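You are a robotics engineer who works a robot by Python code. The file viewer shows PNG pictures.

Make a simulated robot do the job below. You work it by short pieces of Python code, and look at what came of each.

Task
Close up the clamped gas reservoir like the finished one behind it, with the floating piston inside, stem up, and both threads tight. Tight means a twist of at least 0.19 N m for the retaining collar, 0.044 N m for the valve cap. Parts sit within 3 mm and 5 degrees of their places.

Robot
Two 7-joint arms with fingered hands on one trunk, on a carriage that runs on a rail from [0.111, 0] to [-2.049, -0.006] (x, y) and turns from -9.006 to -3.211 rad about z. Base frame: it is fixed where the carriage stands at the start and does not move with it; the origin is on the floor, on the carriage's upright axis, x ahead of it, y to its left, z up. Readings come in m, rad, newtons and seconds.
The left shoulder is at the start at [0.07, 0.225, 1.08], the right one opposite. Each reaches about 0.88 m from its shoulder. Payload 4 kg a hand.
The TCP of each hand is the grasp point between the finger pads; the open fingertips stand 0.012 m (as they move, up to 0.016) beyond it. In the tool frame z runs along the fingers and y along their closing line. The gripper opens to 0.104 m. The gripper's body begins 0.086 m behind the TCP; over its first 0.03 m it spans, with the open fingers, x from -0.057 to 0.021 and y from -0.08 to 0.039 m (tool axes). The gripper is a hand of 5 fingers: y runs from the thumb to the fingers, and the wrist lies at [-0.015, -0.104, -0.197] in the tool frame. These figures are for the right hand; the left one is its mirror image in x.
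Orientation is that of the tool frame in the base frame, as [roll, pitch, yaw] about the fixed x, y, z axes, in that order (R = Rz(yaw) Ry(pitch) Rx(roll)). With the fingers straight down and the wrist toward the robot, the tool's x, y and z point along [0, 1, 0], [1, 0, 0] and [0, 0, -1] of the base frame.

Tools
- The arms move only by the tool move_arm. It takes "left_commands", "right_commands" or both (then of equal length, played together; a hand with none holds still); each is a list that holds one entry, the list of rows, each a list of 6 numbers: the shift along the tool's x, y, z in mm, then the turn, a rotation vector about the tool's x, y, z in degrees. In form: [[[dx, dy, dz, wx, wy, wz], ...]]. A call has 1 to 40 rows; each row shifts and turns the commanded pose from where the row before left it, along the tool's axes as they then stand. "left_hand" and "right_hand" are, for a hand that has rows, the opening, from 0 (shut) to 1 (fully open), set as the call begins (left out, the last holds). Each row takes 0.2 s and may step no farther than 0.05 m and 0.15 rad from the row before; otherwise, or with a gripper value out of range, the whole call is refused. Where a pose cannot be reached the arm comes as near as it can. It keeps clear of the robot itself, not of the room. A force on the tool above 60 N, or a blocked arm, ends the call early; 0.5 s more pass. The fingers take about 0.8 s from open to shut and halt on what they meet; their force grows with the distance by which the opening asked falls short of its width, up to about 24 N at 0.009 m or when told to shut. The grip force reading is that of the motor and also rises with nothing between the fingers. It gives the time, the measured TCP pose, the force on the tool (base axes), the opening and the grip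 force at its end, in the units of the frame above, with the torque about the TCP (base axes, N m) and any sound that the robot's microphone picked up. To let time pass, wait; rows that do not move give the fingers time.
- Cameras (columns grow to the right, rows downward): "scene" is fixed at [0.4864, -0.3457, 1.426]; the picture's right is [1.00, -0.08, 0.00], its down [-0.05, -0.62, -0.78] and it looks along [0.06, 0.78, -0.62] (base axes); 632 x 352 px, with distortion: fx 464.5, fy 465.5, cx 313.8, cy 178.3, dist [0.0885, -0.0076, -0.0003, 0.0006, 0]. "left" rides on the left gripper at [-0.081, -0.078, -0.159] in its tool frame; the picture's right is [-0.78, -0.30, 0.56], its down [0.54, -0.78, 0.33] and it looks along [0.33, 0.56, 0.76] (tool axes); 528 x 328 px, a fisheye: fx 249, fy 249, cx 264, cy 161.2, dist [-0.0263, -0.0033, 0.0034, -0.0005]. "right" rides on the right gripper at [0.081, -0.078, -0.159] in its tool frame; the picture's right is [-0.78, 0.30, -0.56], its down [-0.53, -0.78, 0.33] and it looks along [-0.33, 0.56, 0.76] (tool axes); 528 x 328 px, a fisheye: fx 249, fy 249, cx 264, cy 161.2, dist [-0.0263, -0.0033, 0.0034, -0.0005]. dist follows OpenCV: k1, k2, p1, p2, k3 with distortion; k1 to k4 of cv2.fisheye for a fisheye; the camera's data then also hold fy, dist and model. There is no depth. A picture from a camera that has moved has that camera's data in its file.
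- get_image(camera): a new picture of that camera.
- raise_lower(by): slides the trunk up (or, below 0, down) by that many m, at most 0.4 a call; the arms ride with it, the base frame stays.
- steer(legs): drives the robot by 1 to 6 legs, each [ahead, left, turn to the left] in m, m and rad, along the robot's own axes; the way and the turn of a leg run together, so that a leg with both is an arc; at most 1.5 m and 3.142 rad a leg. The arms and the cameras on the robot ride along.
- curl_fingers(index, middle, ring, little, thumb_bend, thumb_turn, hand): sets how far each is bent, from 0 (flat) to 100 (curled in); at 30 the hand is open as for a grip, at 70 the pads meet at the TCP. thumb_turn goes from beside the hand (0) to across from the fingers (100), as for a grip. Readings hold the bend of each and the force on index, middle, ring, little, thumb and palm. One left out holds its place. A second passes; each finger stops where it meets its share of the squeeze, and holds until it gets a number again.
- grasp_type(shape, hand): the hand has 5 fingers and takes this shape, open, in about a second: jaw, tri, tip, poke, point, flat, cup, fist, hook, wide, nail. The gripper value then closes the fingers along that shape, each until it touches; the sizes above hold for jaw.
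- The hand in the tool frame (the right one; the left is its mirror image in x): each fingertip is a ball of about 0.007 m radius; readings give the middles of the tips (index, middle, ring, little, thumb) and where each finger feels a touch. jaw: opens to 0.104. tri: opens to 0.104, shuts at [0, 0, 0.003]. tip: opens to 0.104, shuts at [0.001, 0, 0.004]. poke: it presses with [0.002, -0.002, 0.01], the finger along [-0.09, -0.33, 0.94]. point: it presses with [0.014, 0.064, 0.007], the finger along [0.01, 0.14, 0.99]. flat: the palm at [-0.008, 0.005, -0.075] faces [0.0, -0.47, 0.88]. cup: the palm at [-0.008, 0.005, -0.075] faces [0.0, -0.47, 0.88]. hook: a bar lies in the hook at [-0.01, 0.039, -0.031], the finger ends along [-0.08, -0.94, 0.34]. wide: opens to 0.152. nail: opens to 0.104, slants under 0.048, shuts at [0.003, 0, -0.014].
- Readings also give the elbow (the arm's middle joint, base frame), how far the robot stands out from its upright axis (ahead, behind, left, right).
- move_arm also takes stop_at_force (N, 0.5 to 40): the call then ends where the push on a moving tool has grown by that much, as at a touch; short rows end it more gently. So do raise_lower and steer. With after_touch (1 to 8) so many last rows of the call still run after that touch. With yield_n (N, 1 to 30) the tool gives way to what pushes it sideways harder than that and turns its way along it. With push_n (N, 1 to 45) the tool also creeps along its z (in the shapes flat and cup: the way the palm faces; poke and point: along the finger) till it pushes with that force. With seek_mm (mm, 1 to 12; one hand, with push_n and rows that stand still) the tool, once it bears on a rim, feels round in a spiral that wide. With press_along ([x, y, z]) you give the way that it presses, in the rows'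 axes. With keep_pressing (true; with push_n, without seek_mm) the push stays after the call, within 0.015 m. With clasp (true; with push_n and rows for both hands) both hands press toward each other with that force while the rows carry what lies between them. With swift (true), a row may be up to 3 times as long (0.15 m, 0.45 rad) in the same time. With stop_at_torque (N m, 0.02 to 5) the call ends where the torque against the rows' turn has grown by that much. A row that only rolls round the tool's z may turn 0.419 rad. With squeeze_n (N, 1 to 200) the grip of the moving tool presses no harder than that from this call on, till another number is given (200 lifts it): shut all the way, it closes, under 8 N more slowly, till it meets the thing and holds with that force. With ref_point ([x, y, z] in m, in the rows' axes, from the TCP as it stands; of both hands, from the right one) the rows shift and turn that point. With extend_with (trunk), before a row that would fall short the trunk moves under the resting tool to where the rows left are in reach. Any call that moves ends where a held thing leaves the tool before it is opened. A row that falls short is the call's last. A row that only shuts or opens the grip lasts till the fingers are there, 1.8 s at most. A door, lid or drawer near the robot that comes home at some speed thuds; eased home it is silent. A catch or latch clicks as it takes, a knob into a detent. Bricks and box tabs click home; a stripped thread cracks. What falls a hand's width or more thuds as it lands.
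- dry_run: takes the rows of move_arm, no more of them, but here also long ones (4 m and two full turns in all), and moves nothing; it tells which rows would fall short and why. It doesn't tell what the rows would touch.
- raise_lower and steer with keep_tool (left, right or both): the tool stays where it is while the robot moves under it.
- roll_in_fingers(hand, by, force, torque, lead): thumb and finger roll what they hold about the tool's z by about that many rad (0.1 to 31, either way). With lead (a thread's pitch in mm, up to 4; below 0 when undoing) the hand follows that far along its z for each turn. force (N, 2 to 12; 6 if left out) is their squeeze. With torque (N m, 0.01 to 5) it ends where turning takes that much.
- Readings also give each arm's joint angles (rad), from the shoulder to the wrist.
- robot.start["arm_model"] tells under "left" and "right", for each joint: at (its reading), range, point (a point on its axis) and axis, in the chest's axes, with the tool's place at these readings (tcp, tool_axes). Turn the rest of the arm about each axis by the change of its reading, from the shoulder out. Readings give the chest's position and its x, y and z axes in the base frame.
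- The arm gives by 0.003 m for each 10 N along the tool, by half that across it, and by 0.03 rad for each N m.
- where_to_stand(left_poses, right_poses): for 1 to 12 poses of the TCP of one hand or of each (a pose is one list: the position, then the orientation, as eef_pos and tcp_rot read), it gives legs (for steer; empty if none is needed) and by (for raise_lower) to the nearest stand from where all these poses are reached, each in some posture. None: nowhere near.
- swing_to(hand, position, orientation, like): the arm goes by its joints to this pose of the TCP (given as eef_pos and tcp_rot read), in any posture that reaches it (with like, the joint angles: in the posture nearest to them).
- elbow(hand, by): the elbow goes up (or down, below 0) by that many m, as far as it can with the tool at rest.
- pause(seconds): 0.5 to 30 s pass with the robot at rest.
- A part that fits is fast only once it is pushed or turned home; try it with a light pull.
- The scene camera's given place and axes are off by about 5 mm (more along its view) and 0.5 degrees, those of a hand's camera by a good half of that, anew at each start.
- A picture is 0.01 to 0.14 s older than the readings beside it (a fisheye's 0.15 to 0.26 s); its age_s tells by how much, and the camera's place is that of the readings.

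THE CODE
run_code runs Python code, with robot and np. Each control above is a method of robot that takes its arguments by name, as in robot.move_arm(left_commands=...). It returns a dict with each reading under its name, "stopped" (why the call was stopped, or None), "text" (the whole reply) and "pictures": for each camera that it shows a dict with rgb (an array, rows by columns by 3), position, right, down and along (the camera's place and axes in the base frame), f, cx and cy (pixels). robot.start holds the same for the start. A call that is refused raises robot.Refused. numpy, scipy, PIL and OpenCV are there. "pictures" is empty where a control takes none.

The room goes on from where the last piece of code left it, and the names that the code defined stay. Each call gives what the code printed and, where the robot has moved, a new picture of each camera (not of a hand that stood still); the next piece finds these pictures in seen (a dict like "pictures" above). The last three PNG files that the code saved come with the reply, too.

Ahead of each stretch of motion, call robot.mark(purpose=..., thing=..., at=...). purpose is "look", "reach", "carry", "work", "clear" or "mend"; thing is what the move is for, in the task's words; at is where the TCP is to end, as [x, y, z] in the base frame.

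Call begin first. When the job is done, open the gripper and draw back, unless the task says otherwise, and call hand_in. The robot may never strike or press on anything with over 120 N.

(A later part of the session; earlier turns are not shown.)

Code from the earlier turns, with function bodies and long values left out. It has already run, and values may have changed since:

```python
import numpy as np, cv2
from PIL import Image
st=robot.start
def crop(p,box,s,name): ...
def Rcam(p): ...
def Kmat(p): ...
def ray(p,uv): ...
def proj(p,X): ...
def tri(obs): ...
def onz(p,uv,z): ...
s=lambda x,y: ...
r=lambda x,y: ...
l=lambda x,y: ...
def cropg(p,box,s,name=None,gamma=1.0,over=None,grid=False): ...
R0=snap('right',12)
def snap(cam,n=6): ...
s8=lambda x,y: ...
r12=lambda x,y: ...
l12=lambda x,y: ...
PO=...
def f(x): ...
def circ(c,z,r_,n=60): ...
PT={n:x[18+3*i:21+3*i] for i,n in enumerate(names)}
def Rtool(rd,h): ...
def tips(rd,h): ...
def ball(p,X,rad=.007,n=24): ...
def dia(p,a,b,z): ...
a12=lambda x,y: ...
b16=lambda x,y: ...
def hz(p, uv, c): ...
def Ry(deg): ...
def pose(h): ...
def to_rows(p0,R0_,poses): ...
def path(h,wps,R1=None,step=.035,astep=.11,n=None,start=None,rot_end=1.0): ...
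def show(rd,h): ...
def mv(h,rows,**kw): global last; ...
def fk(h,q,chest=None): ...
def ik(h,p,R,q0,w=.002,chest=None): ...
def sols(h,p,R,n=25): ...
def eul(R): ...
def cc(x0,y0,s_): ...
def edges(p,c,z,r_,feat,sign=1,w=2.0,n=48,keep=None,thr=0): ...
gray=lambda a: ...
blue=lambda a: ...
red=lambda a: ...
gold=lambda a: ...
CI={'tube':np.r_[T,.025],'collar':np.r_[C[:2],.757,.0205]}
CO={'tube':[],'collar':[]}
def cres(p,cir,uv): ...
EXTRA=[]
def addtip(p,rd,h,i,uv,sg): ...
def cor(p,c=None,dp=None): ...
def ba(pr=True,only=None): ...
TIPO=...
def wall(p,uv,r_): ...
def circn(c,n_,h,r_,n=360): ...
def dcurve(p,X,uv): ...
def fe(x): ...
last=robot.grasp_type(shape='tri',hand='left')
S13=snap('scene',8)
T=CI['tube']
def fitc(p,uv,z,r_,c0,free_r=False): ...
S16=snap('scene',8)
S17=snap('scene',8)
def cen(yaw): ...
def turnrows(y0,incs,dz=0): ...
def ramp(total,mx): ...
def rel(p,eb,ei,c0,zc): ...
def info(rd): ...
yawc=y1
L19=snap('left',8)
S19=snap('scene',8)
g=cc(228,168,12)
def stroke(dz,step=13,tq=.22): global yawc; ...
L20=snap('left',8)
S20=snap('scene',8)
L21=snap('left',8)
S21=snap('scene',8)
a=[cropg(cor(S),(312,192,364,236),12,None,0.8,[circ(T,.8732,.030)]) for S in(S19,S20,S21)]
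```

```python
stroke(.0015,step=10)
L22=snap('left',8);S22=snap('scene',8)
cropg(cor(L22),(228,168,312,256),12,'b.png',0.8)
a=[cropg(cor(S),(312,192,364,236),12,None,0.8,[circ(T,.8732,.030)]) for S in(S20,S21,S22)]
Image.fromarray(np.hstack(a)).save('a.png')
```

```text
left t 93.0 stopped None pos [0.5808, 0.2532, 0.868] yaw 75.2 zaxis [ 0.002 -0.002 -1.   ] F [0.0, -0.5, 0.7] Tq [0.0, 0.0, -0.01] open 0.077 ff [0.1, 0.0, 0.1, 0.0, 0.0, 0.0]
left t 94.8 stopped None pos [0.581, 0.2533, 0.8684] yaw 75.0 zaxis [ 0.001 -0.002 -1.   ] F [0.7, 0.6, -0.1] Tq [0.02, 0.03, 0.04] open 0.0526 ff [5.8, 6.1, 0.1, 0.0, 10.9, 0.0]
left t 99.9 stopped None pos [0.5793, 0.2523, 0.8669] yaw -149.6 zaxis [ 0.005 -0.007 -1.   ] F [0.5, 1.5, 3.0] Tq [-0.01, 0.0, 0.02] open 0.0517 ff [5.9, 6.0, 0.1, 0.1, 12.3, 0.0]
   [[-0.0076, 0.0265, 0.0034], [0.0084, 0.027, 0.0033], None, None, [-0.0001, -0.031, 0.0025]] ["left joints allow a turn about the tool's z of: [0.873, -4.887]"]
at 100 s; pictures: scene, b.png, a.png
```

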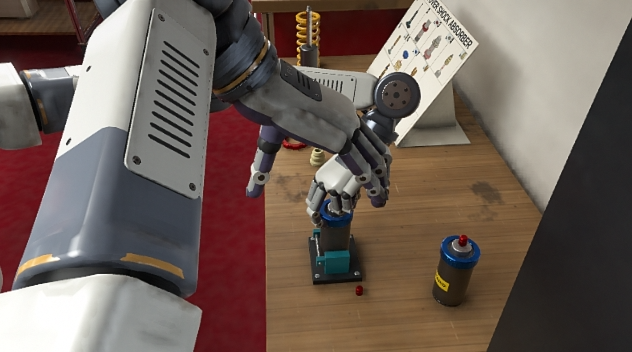

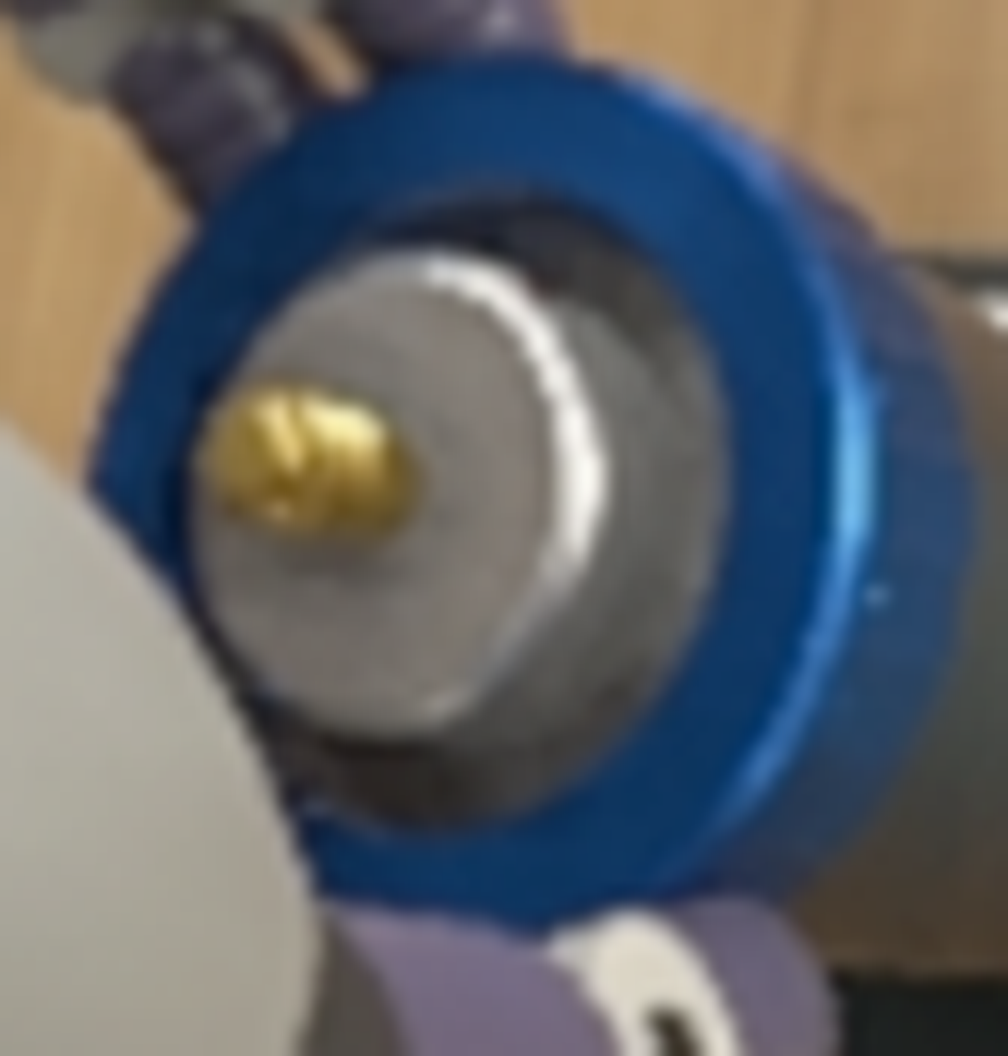

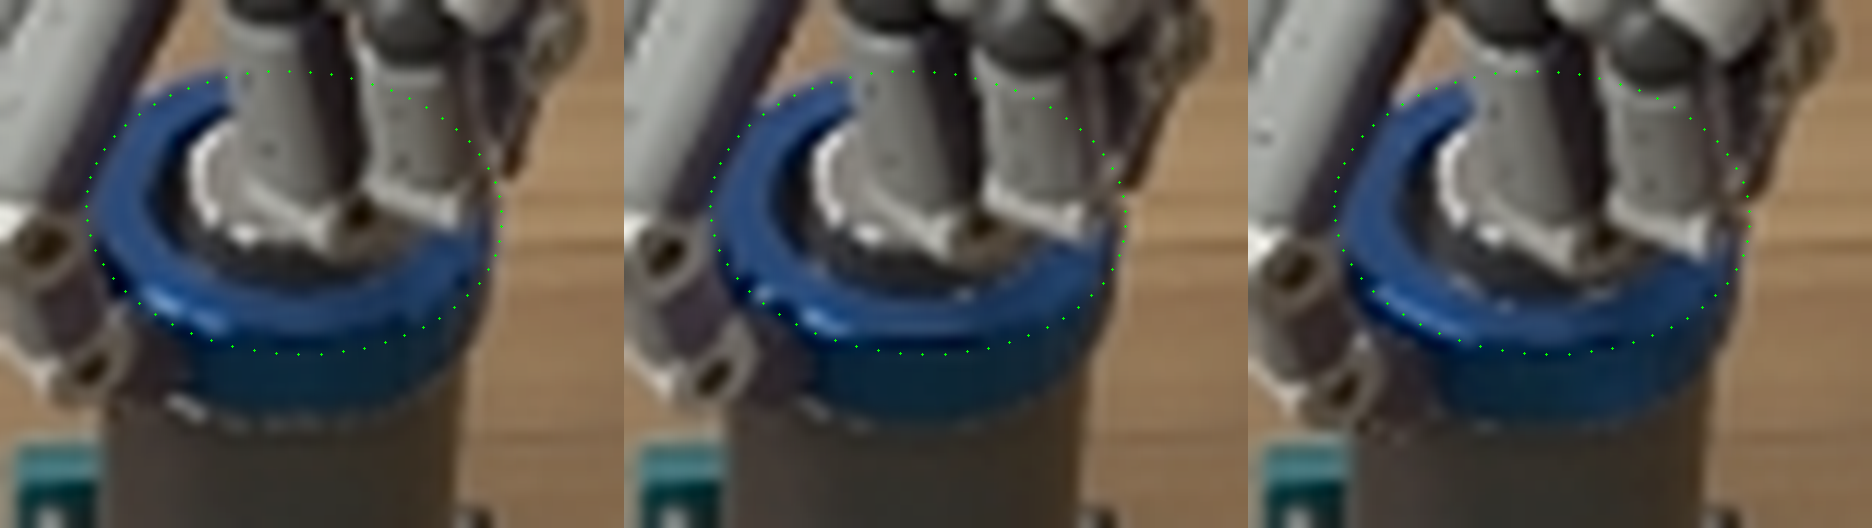

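```python
stroke(.002,step=8)
print(last['text'][:700])
L23=snap('left',8);S23=snap('scene',8)
cropg(cor(L23),(228,168,312,256),12,'b.png',0.8)
a=[cropg(cor(S),(312,192,364,236),12,None,0.8,[circ(T,.8732,.030)]) for S in(S21,S22,S23)]
Image.fromarray(np.hstack(a)).save('a.png')
```

```text
left t 103.8 stopped None pos [0.5799, 0.2522, 0.8674] yaw 75.1 zaxis [ 0.002  0.002 -1.   ] F [0.0, 0.5, 0.1] Tq [0.0, -0.05, -0.02] open 0.0766 ff [0.1, 0.0, 0.0, 0.1, 0.0, 0.1]
left t 105.5 stopped None pos [0.5802, 0.2519, 0.8674] yaw 75.2 zaxis [-0.002 -0.002 -1.   ] F [1.2, 0.7, -0.4] Tq [-0.02, -0.01, 0.0] open 0.0529 ff [6.3, 5.9, 0.1, 0.0, 11.3, 0.0]
left t 112.0 stopped None pos [0.5796, 0.2517, 0.8667] yaw -150.1 zaxis [ 0.001 -0.006 -1.   ] F [0.0, 0.9, 1.6] Tq [0.02, -0.05, 0.04] open 0.0521 ff [5.9, 6.0, 0.1, 0.1, 12.3, 0.0]
   [[-0.0073, 0.0272, 0.0042], [0.0075, 0.0288, 0.0041], None, None, [-0.0002, -0.0308, 0.0034]] ["left joints allow a turn about the tool's z of: [0.873, -4.887]"]
clock: 112.0
left_eef_pos: [0.5796, 0.2517, 0.8667]
left_tcp_rot: [3.139, -0.006, -1.049]
left_ft_force: [0.0, 0.9, 1.6]
left_wrist_torque: [0.02, -0.05, 0.04]
left_opening: 0.0521
left_grasp_force: 11.7
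left_shape: tri
left_bend: [51.0, 51.0, 100.0, 100.0, 49.0, 100.0]
left_finger forces: [5.9, 6.0, 0.1, 0.1, 12.3, 0.0]
left_fingertips: [[-0.009, 0.0322, 0.0041], [0.0088, 0.0325, 0.004], [0.0252, -0.0039, -0.0648], [0.0378, -0.0059, -0.0713], [-0.0013, -0.0364, 0.0036]]
left_touch: [[-0.0073, 0.0272, 0.0042], [0.0075, 0.0288, 0.0041], -, -, [-0.0002, -0.0308, 0.0034]]
left_joint angles: [1.426, 0.539, -1.363, 0.902, 1.925, -1.988, -2.15]
left_elbow: [0.3683, 0.3832, 1.0614]
right_eef_pos: [
at 112 s; pictures: scene, b.png, a.png
```

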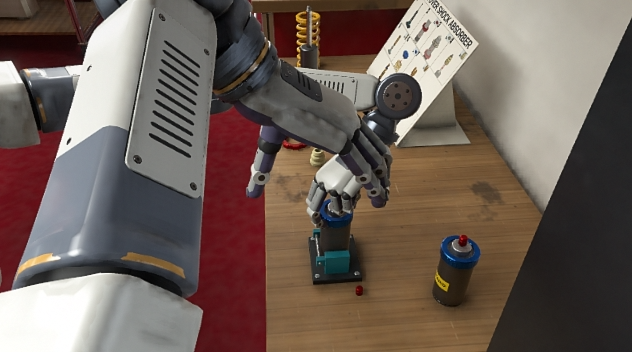

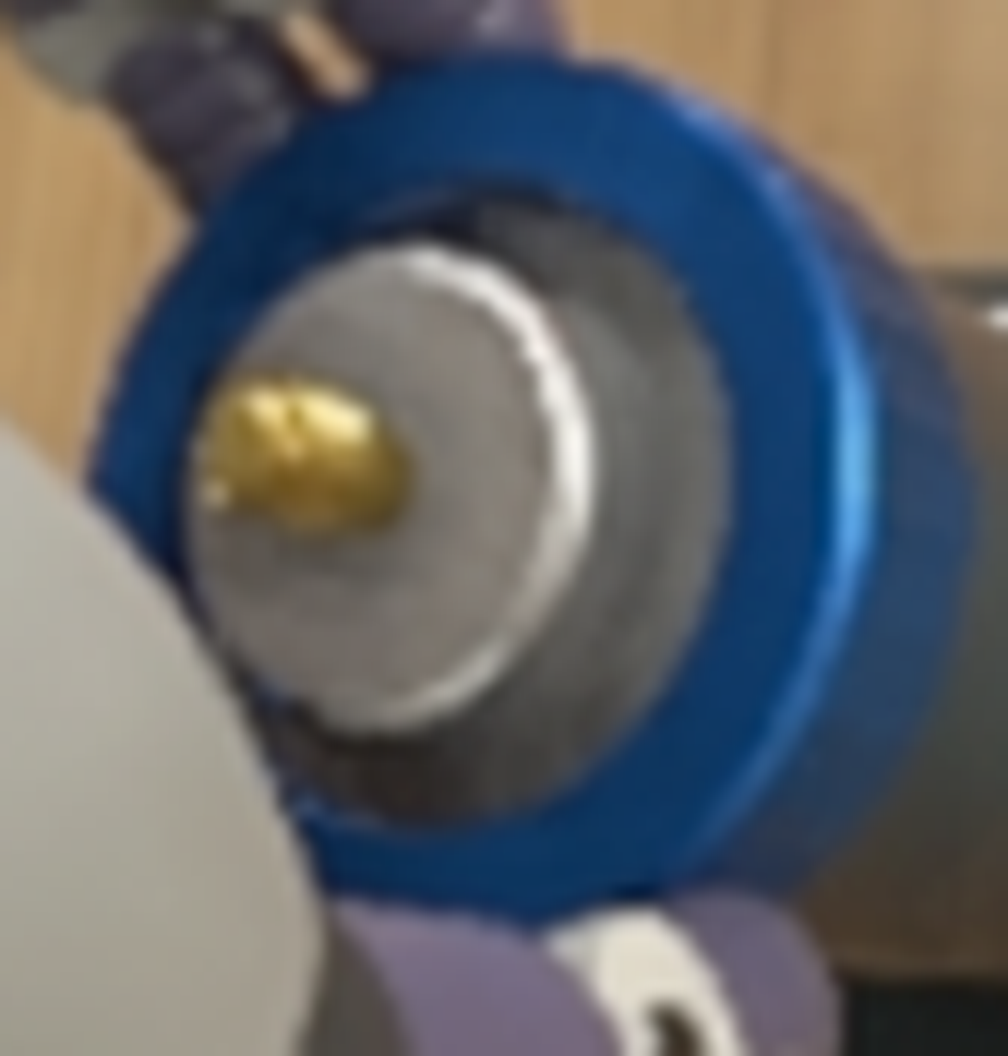

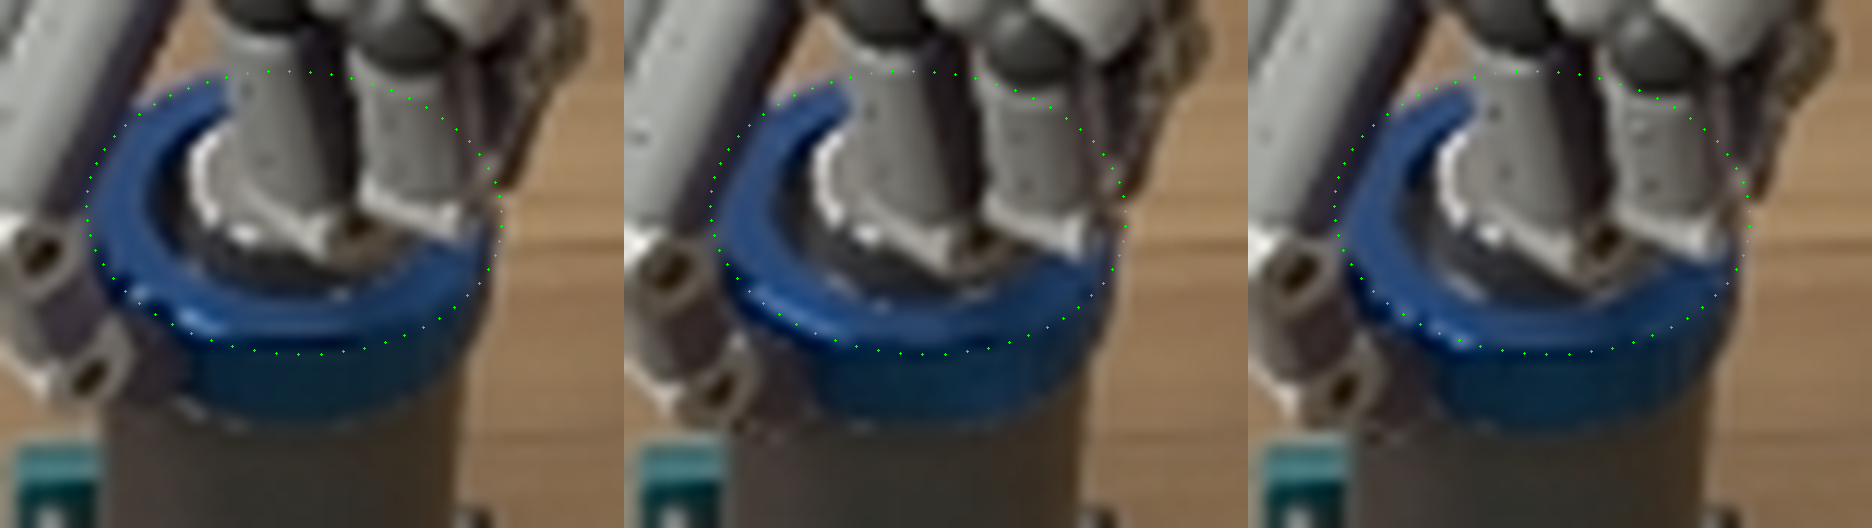

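```python
g=cc(228,168,12)
print('ours',rel(cor(L23),np.array([g(*a) for a in[(183,500),(205,610),(280,700),(370,734),(460,705),(545,615),(597,480),(575,365),(510,278),(410,243),(300,285),(210,385)]]),
 np.array([g(*a) for a in[(280,280),(385,200),(495,180),(615,222),(697,330),(730,460),(712,600),(640,725),(535,808),(425,835),(320,810)]]),T,.873))
```

```text
ours (array([0.5811, 0.2507, 0.0062, 0.0153, 0.0211]), 0.26)
at 112 s; pictures: none, as the robot has not moved
```

```python
back,y1=turnrows(yawc,ramp(45-yawc,23),dz=.002)
mv('left',[[0]*6]*2+back,left_hand=0.73);yawc=y1
mv('left',[[0]*6],left_hand=0.0,squeeze_n=12)
rows,y1=turnrows(yawc,ramp(-195,6))
mv('left',rows,push_n=3,stop_at_torque=.24);info(last);print(last['left_fingertips'])
R=Rtool(last,'left');yawc=float(np.degrees(np.arctan2(R[1,1],R[0,1])))
L24=snap('left',8);S24=snap('scene',8)
cropg(cor(L24),(228,168,312,256),12,'b.png',0.8)
```

```text
left t 115.7 stopped None pos [0.5823, 0.252, 0.8671] yaw 45.6 zaxis [ 0.005  0.    -1.   ] F [0.5, -0.2, -0.4] Tq [-0.03, 0.0, -0.02] open 0.0777 ff [0.0, 0.0, 0.0, 0.1, 0.1, 0.1]
left t 117.3 stopped None pos [0.5823, 0.2525, 0.8667] yaw 45.3 zaxis [ 0.     0.002 -1.   ] F [1.1, -0.1, 0.3] Tq [0.01, -0.03, -0.05] open 0.0533 ff [5.5, 4.8, 0.0, 0.0, 9.8, 0.1]
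left t 122.1 stopped stopped in row 21 (left hand): the torque grew by the amount asked; the commanded pose is now the measured one pos [0.5817, 0.2497, 0.8665] yaw -69.4 zaxis [ 0.007 -0.004 -1.   ] F [-1.6, -0.8, 1.4] Tq [0.02, -0.01, 0.17] open 0.0512 ff [5.8, 6.2, 0.1, 0.0, 12.2, 0.0]
   [[-0.0067, 0.0275, 0.0037], [0.0081, 0.0262, 0.0048], None, None, [-0.0011, -0.0317, 0.0029]] ["left joints allow a turn about the tool's z of: [2.269, -3.491]", 'stopped in row 21 (left hand): the torque grew by the amount asked; the commanded pose is now the measured one']
[[-0.0092, 0.0305, 0.0037], [0.0085, 0.0315, 0.0034], [0.025, -0.0039, -0.066], [0.037, -0.0055, -0.0718], [-0.0011, -0.0371, 0.0034]]
at 122 s; pictures: scene, left, b.png
```

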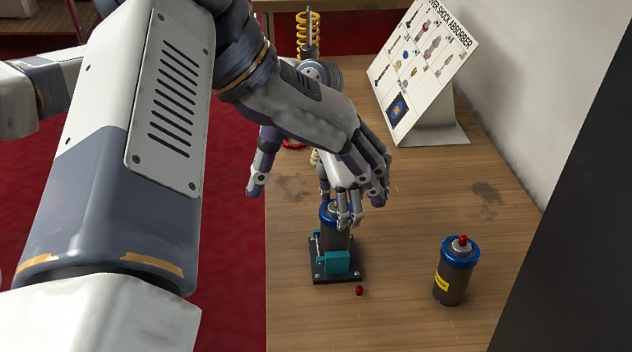

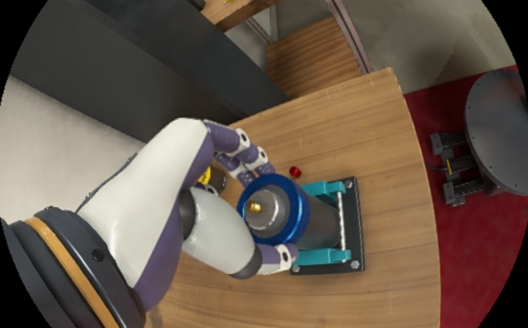

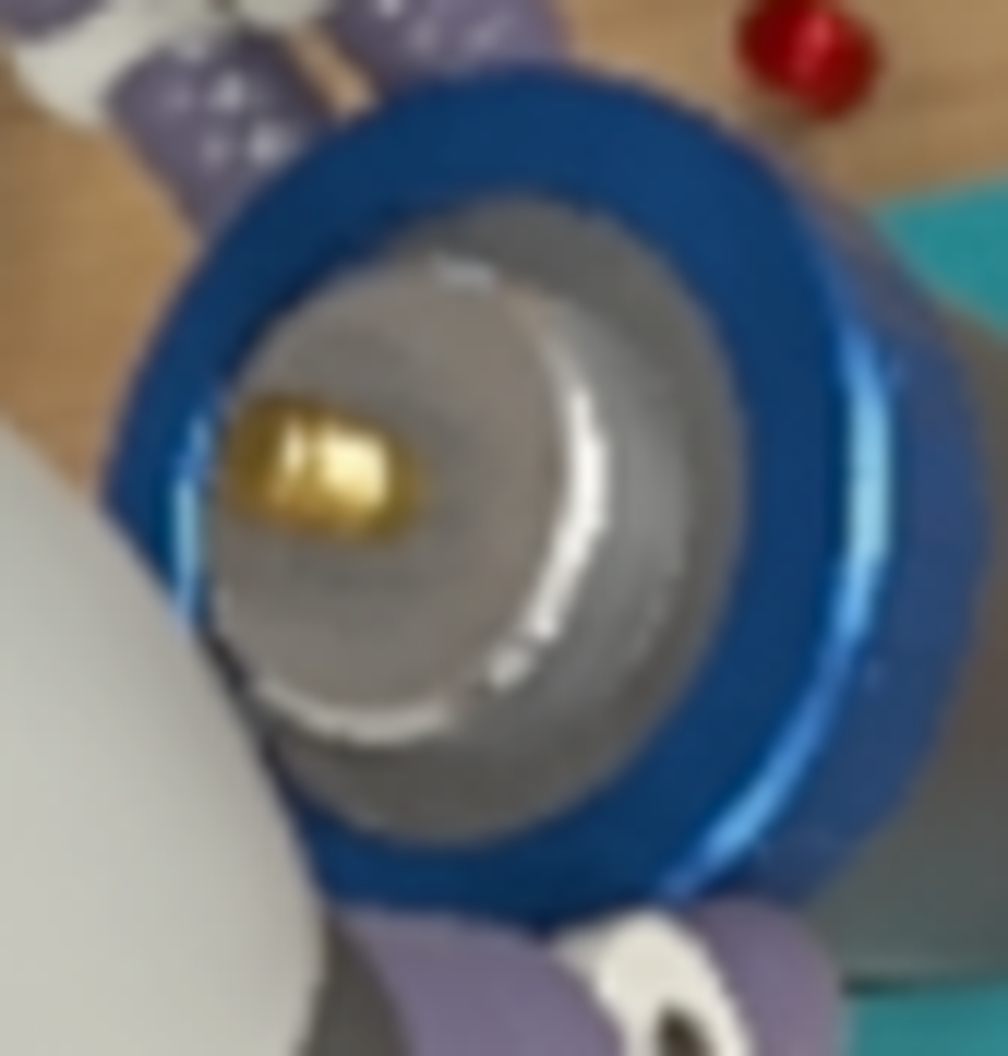

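```python
mv('left',[[0,0,0,0,0,1.0]]*4+[[0]*6]*2,stop_at_torque=.14);info(last)
print([robot.get_image(camera='scene').get('left_wrist_torque') for i in range(2)])
```

```text
left t 124.0 stopped stopped in row 5 (left hand): the torque grew by the amount asked; the commanded pose is now the measured one pos [0.5817, 0.2496, 0.8665] yaw -72.6 zaxis [ 0.005 -0.004 -1.   ] F [-1.9, -0.4, -0.2] Tq [0.0, 0.04, 0.34] open 0.0513 ff [4.8, 6.6, 0.0, 0.0, 12.1, 0.0]
   [[-0.0079, 0.0268, 0.004], [0.0072, 0.0269, 0.0045], None, None, [0.0, -0.0321, 0.0033]] ["left joints allow a turn about the tool's z of: [2.269, -3.491]", 'stopped in row 5 (left hand): the torque grew by the amount asked; the commanded pose is now the measured one']
[None, None]
at 124 s; pictures: scene, left
```

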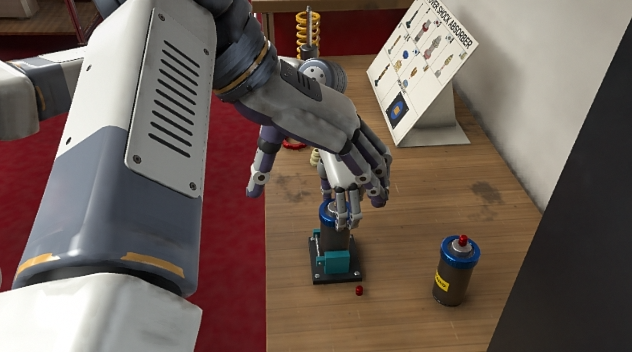

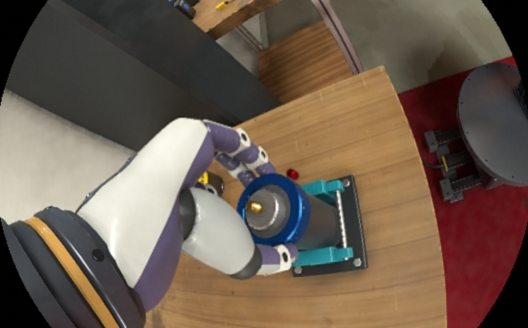

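```python
V=PT['cap'];print(V)
robot.mark(purpose='clear',thing='retaining collar',at=[0.582,0.25,0.91])
mv('left',[[0]*6]*2+[[0,0,-10,0,0,0],[0,0,-18,0,0,0],[0,0,-16,0,0,0]],left_hand=0.75)
robot.mark(purpose='reach',thing='valve cap',at=[float(V[0]),float(V[1]),0.756])
last=robot.grasp_type(shape='tip',hand='right')
rr=path('right',[(0.585,0.11,0.97),(0.613,0.162,0.85),(V[0],V[1],0.785)],Ry(30),step=.032)
ll=path('left',[(0.587,0.31,.92),(0.60,0.43,.885)],Ry(-72),n=9)
ll=ll+[[0.]*6]*(len(rr)-len(ll))
txt=robot.dry_run(left_commands=[ll],right_commands=[rr])['text'];print(len(rr),txt)
if txt.startswith('every row'):
    last=robot.move_arm(left_commands=[ll+[[0]*6]],right_commands=[rr+[[0]*6]],right_hand=0.2);show(last,'left');show(last,'right')
    print(last['right_fingertips'],last['right_joint angles'])
    R25=snap('right',8);L25=snap('left',8);S25=snap('scene',8);rd25=last
    p=cor(R25);cropg(p,(190,160,300,270),10,'a.png',0.7,[circ(V,.7435,.0063,20),circ(V,.7565,.0063,20)]+[ball(p,X) for X in tips(last,'right')[[0,4]]])
```

```text
[0.61683648 0.17307488 0.74972099]
left t 126.2 stopped None pos [0.5821, 0.25, 0.9091] yaw -73.3 zaxis [ 0.005 -0.005 -1.   ] F [0.0, 0.3, 0.1] Tq [0.02, 0.01, -0.02] open 0.0788 ff [0.1, 0.1, 0.0, 0.0, 0.0, 0.0]
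16 every row is in reach
left fingertips at the last pose, as now bent (base frame): [[0.605, 0.384, 0.882], [0.622, 0.389, 0.882], [0.62, 0.445, 0.942], [0.631, 0.449, 0.948], [0.584, 0.475, 0.883]]
right fingertips at the last pose, as now bent (base frame): [[0.668, 0.202, 0.783], [0.619, 0.163, 0.831], [0.623, 0.147, 0.837], [0.628, 0.137, 0.843], [0.566, 0.143, 0.783]]
left t 131.3 stopped None pos [0.5983, 0.4308, 0.8858] yaw -71.7 zaxis [ 0.002 -0.002 -1.   ] F [0.2, 0.0, -0.2] Tq [0.01, 0.01, 0.0] open 0.0788 ff [0.0, 0.0, 0.0, 0.0, 0.0, 0.0]
right t 131.3 stopped None pos [0.6179, 0.1736, 0.7854] yaw 30.0 zaxis [-0.001 -0.003 -1.   ] F [0.0, 0.0, 0.9] Tq [-0.01, -0.01, 0.01] open 0.0203 ff [0.1, 0.0, 0.1, 0.0, 0.1, 0.0]
[[0.0002, 0.0169, 0.0035], [-0.0086, -0.0026, -0.047], [-0.025, -0.0065, -0.0552], [-0.0357, -0.0085, -0.0614], [0.0005, -0.0187, 0.0041]] [1.382, -0.073, -1.611, 1.114, -2.196, 0.99, -2.302]
at 131 s; pictures: scene, right, left, a.png
```

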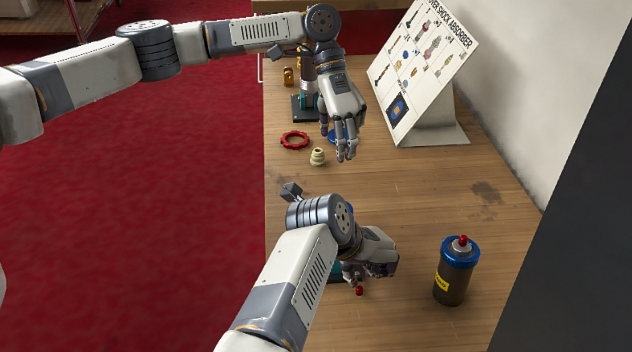

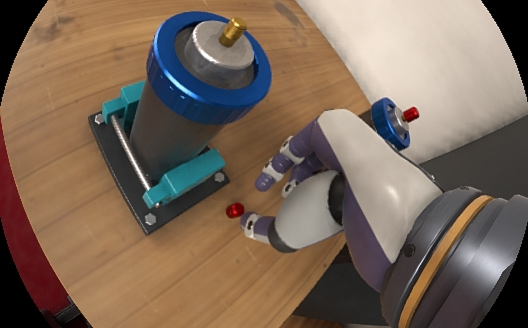

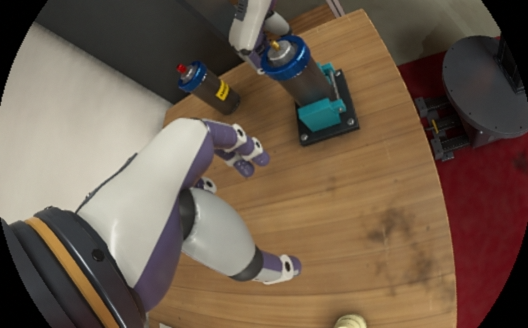

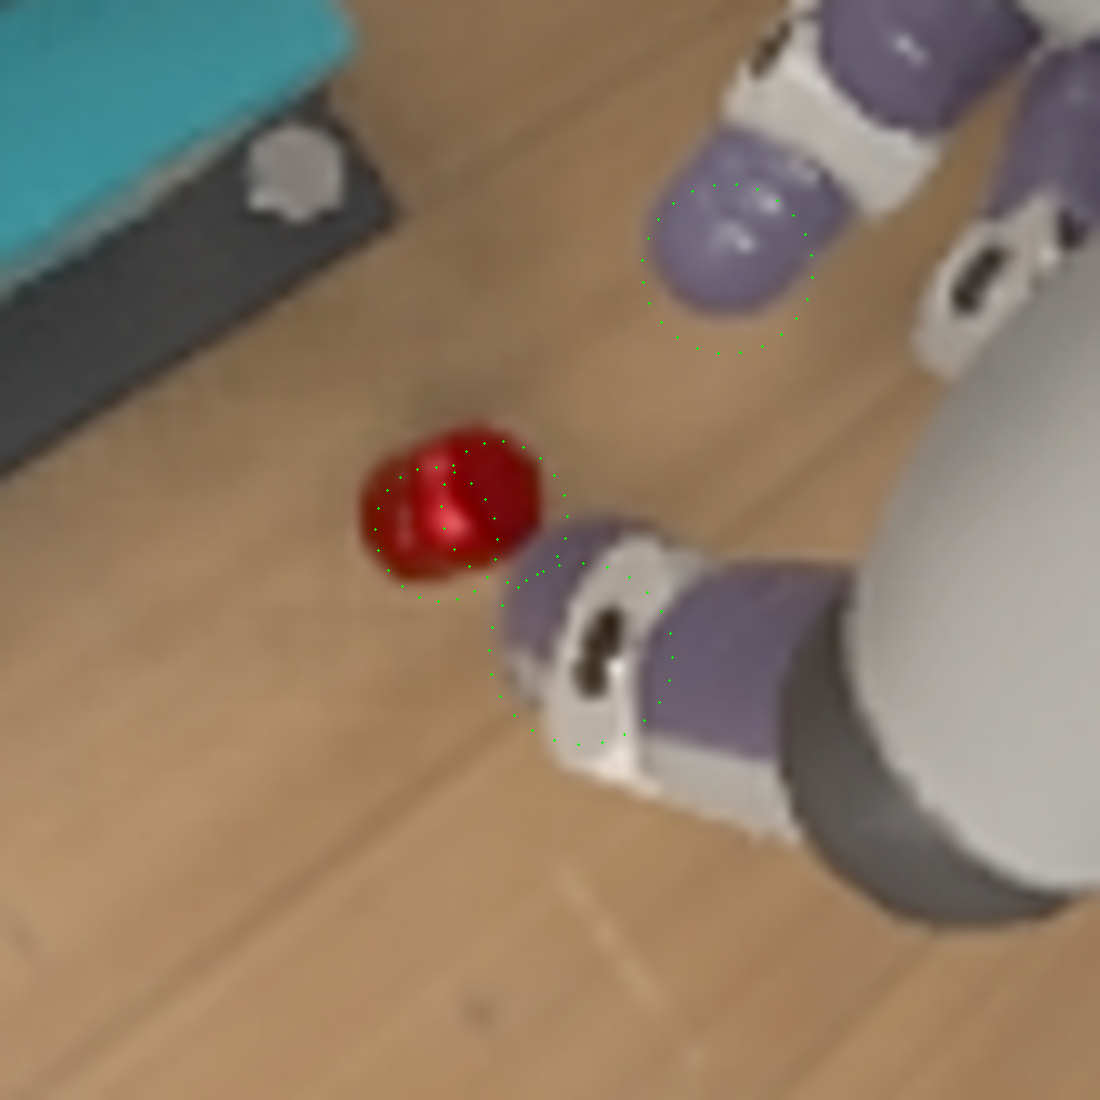

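```python
cropg(cor(R25),(80,0,280,240),5,'a.png',0.8,[PT['bA'],PT['bB'],PT['bC'],PT['pc'],np.r_[T[:2],.8915],circ(T,.8794,.0152),circ(T,.873,.0212)])
cropg(cor(L25),(250,20,370,150),8,'b.png',0.8,[PT['bD'],PT['bC'],np.r_[T[:2],.8915],circ(T,.8794,.0152),circ(T,.873,.0212)])
p=cor(S25);cropg(p,(335,255,385,305),18,'c.png',0.7,[circ(V,.7435,.0063,20),circ(V,.7565,.0063,20)]+[ball(p,X) for X in tips(rd25,'right')[[0,4]]])
```

```text
at 131 s; pictures: a.png, b.png, c.png
```

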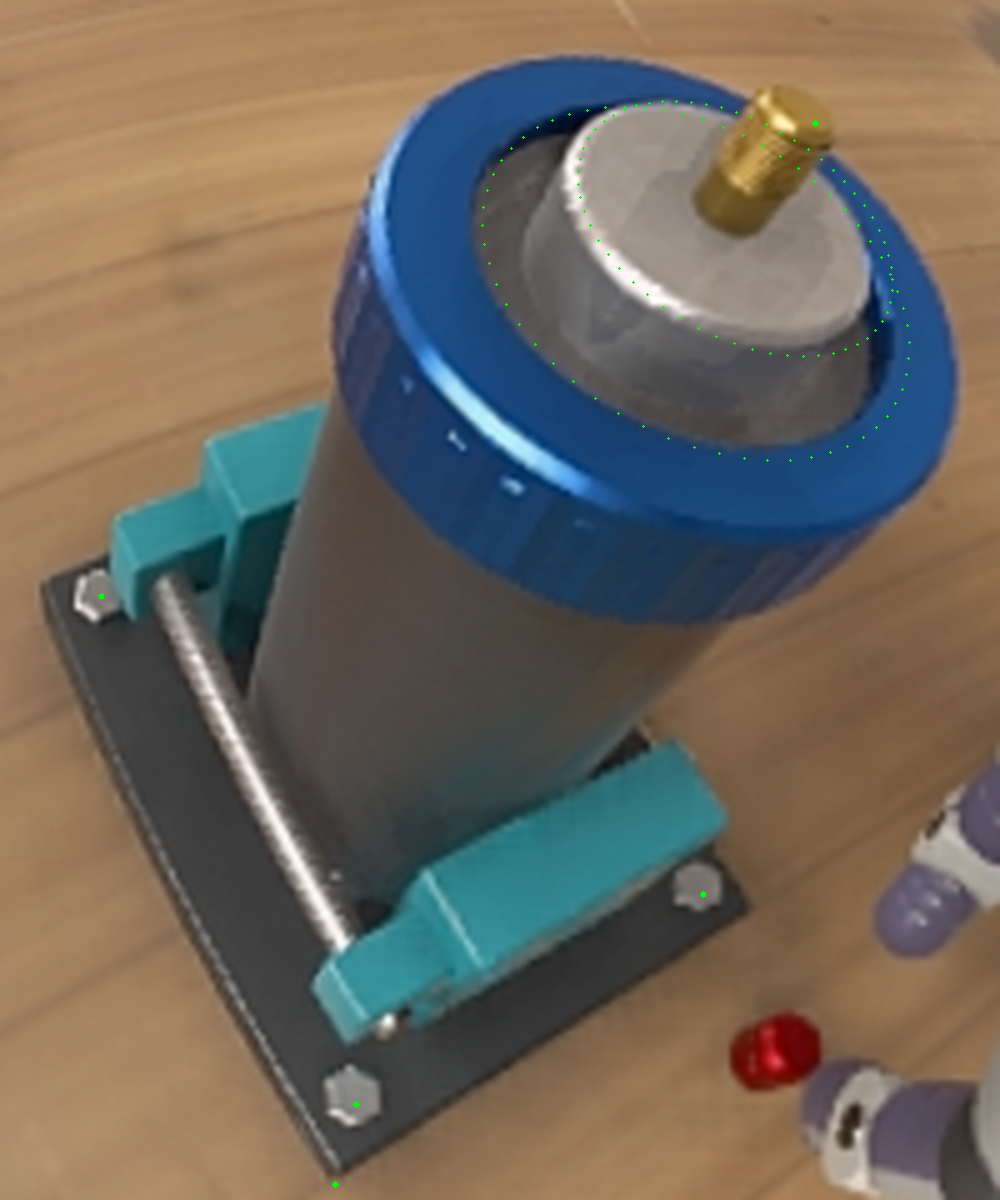

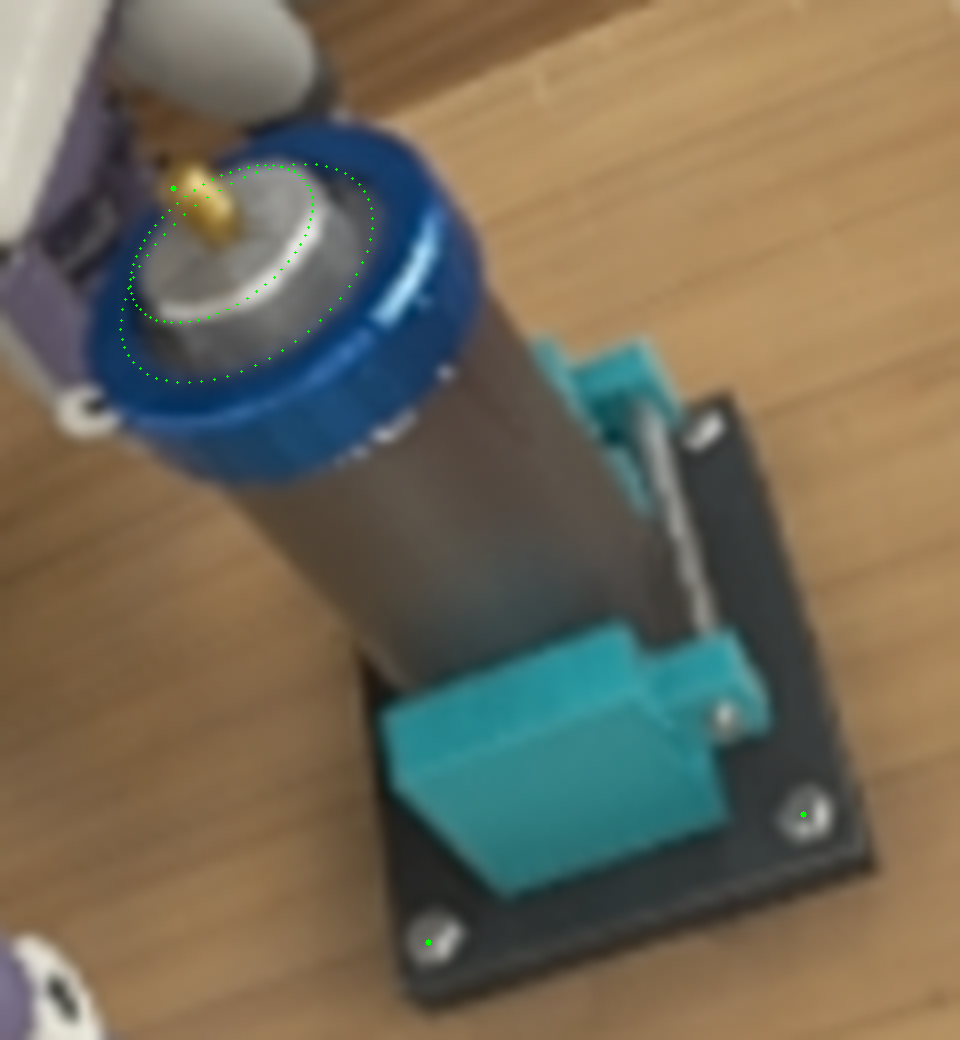

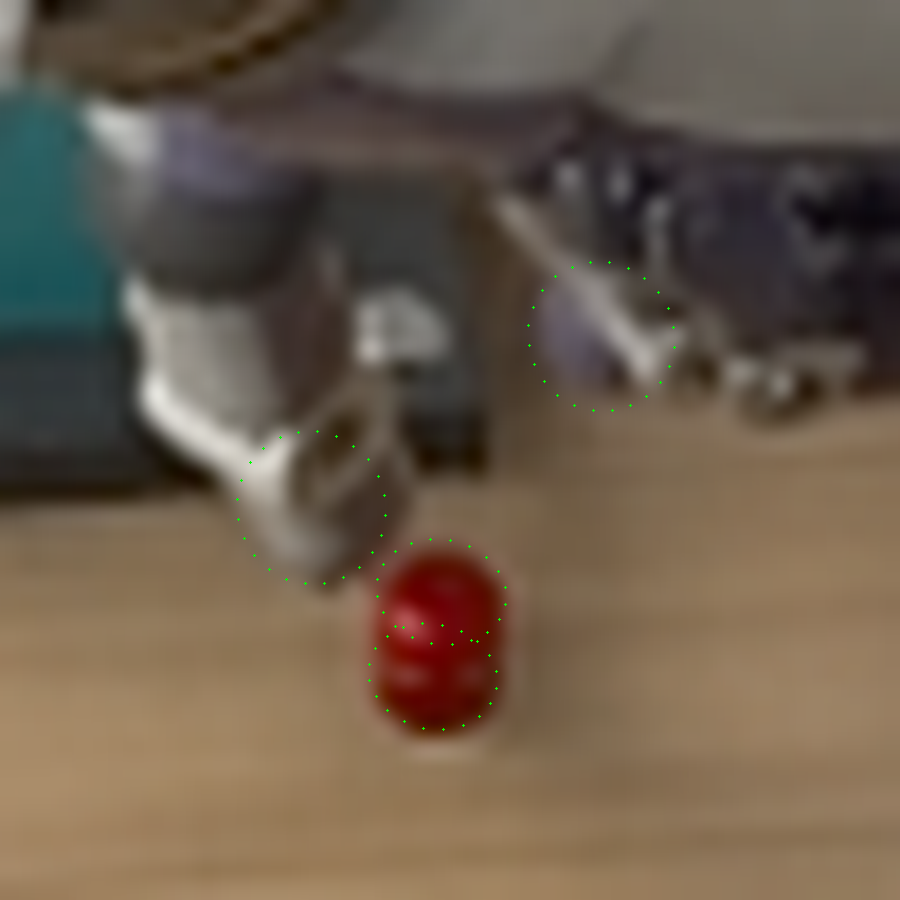

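```python
g=cc(80,0,5);gl=cc(250,20,8);gr=cc(190,160,10)
PO['bA'].append((R25,g(352,1096)));PO['bB'].append((R25,g(697,886)));PO['bC'].append((R25,g(97,597)));PO['cap'].append((R25,gr(453,504)))
PO['bC'].append((L25,gl(805,813)));PO['bD'].append((L25,gl(434,938)))
PO['vtop']=[(R25,g(794,112)),(L25,gl(183,181)),(S13,cc(305,180,16)(500,338))]
CI['boss2']=np.r_[T[:2],.879,.0152]
CO['boss2']=[(R25,np.array([g(*a) for a in[(560,175),(580,122),(650,99),(720,110),(845,205),(871,275),(850,322),(780,345),(690,322),(610,268),(572,218)]])),
 (L25,np.array([gl(*a) for a in[(137,290),(175,323),(250,308),(310,255),(328,205),(285,163)]])),
 (S13,np.array([cc(305,180,16)(*a) for a in[(366,420),(390,485),(450,517),(520,523),(600,500),(640,440),(400,360)]]))]
EXTRA.append(lambda pt,ci,cp:np.r_[(ci['boss2'][:2]-pt['vtop'][:2])/.0002,(ci['boss2'][:2]-ci['tube'][:2])/.0006])
pR,RR=np.array(rd25['right_eef_pos']),Rtool(rd25,'right')
TIPO+=[(R25,pR+RR@[0,.0174,.0036],np.array(gr(727,238)),1.),(R25,pR+RR@[0,-.0178,.0034],np.array(gr(592,605)),1.)]
g0=cc(210,110,6)
TIPO+=[(R0,tips(st,'right')[0],np.array(g0(368,200)),2.),(R0,tips(st,'right')[1],np.array(g0(452,264)),2.),(R0,tips(st,'right')[2],np.array(g0(548,310)),2.)]
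ba(only=['tube','cap','vtop','boss2','pc']);print(R25['dp']*1e3,L25['dp']*1e3)
V=PT['cap']
p=cor(R25);cropg(p,(190,160,300,270),10,'a.png',0.7,[circ(V,V[2]-.0062,.0062,20),circ(V,V[2]+.0062,.0062,20)]+[ball(p,X) for X in tips(rd25,'right')[[0,4]]])
# cap in the tool frame, using this picture's own pose error
Rc=Rcam(R25);q=cor(R25,dp=0);Vh=onz(q,gr(453,504),V[2]);print('cap by right cam alone',Vh,'tool',RR.T@(Vh-pR))
```

```text
scene [ 1.9 -1.6 11. ] [-0.42  0.59  0.23]
left [-1.7 -2.7  1.4] [-0.1  -0.02  0.02]
right [ 2.1  4.4 -2.5] [-0.08  0.4   0.19]
cap [0.6165 0.1731 0.7491] [0.6 0.6 1.1] maxres 0.46
pc [0.5375 0.1975 0.7435] [0.8 0.7 1.5] maxres 0.09
vtop [0.5816 0.2525 0.8914] [0.6 0.6 1. ] maxres 0.48
tube [0.582  0.252  0.8654 0.025 ] [0.5 0.6 1.  0.2] rms [0.42, 0.49, 0.61, 0.34, 0.22]
boss2 [0.5817 0.2525 0.8785 0.0153] [0.6 0.6 0.9 0.1] rms [0.18, 0.37, 0.17]
[ 0.41721701 -0.17787207  0.05982571  0.63415899  1.50604695  1.74477746] [-0.37861534  0.02764365  0.01710395 -0.49279896 -0.0029658  -0.83866856]
cap by right cam alone [0.6156295  0.17338349 0.7491349 ] tool [ 0.00101945 -0.00198092  0.03626839]
at 131 s; pictures: a.png
```

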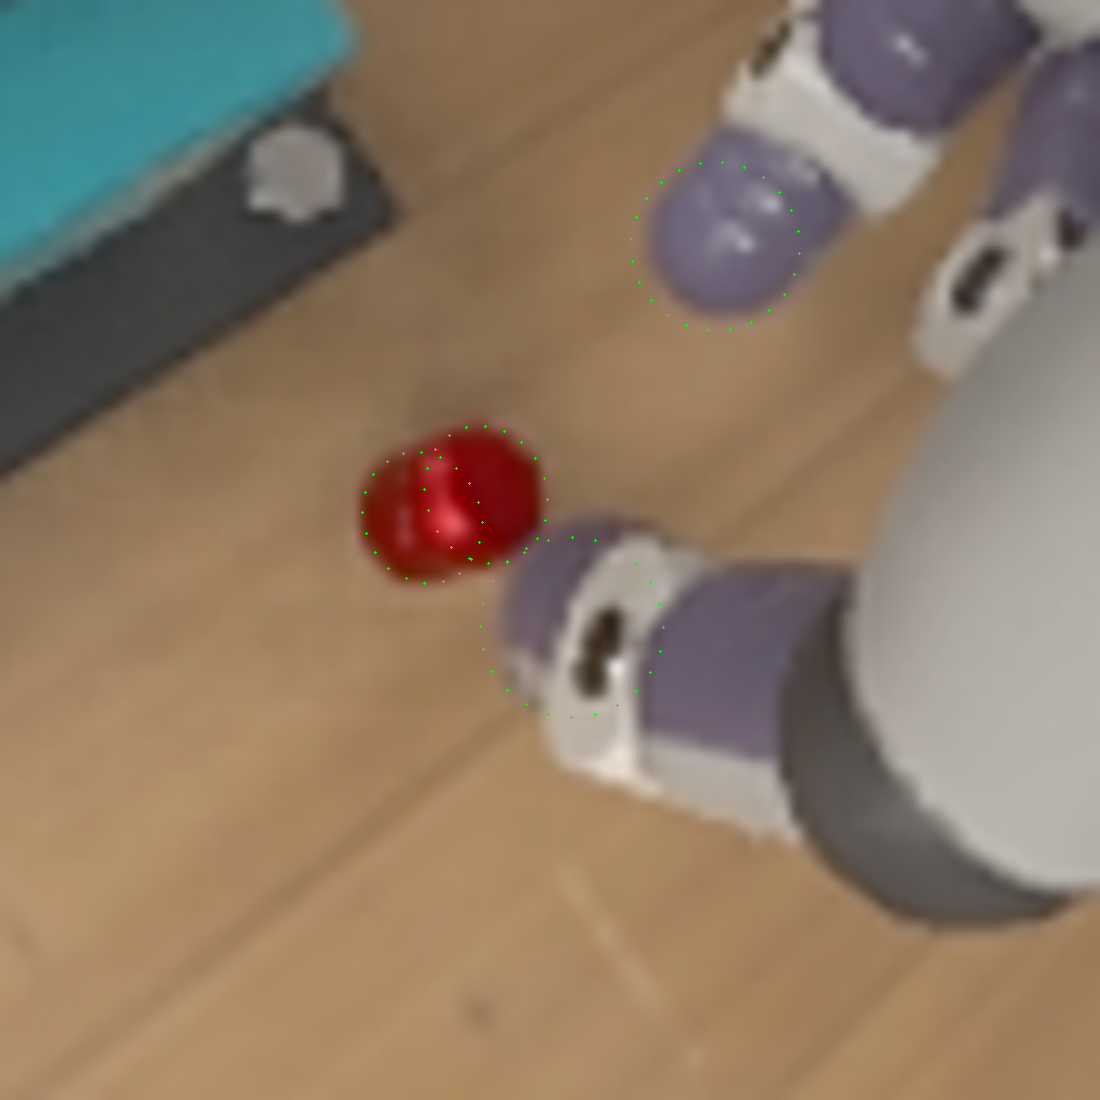

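```python
rows=[[.4,-.9,6,0,0,0],[.2,-.7,7,0,0,0],[0,0,6,0,0,0],[0,0,4,0,0,0],[0,0,2.5,0,0,0]]+[[0,0,1.1,0,0,0]]*9
mv('right',rows,stop_at_force=3);print(last['right_fingertips'],last.get('right_touch'))
R26=snap('right',8);S26=snap('scene',8);rd26=last
p=cor(R26);cropg(p,(210,160,310,260),10,'a.png',0.7,[circ(V,V[2]-.0062,.0062,20),circ(V,V[2]+.0062,.0062,20)]+[ball(p,X) for X in tips(last,'right')[[0,4]]])
p=cor(S26);cropg(p,(335,265,385,310),18,'c.png',0.7)
```

```text
right t 135.0 stopped stopped in row 14 (right hand): the force on the tool changed by as much as was asked; the commanded pose now lies on the row's line, as far along as the tool got pos [0.6161, 0.1723, 0.7525] yaw 29.8 zaxis [-0.001  0.001 -1.   ] F [0.4, -0.2, 0.5] Tq [0.0, 0.02, -0.01] open 0.0207 ff [0.0, 0.1, 0.0, 0.1, 0.2, 0.0]
[[0.0002, 0.0169, 0.0035], [-0.0086, -0.0026, -0.047], [-0.025, -0.0065, -0.0552], [-0.0357, -0.0085, -0.0614], [0.0005, -0.0187, 0.0041]] [None, None, None, None, [0.0046, -0.022, 0.0121]]
at 135 s; pictures: scene, right, a.png, c.png
```

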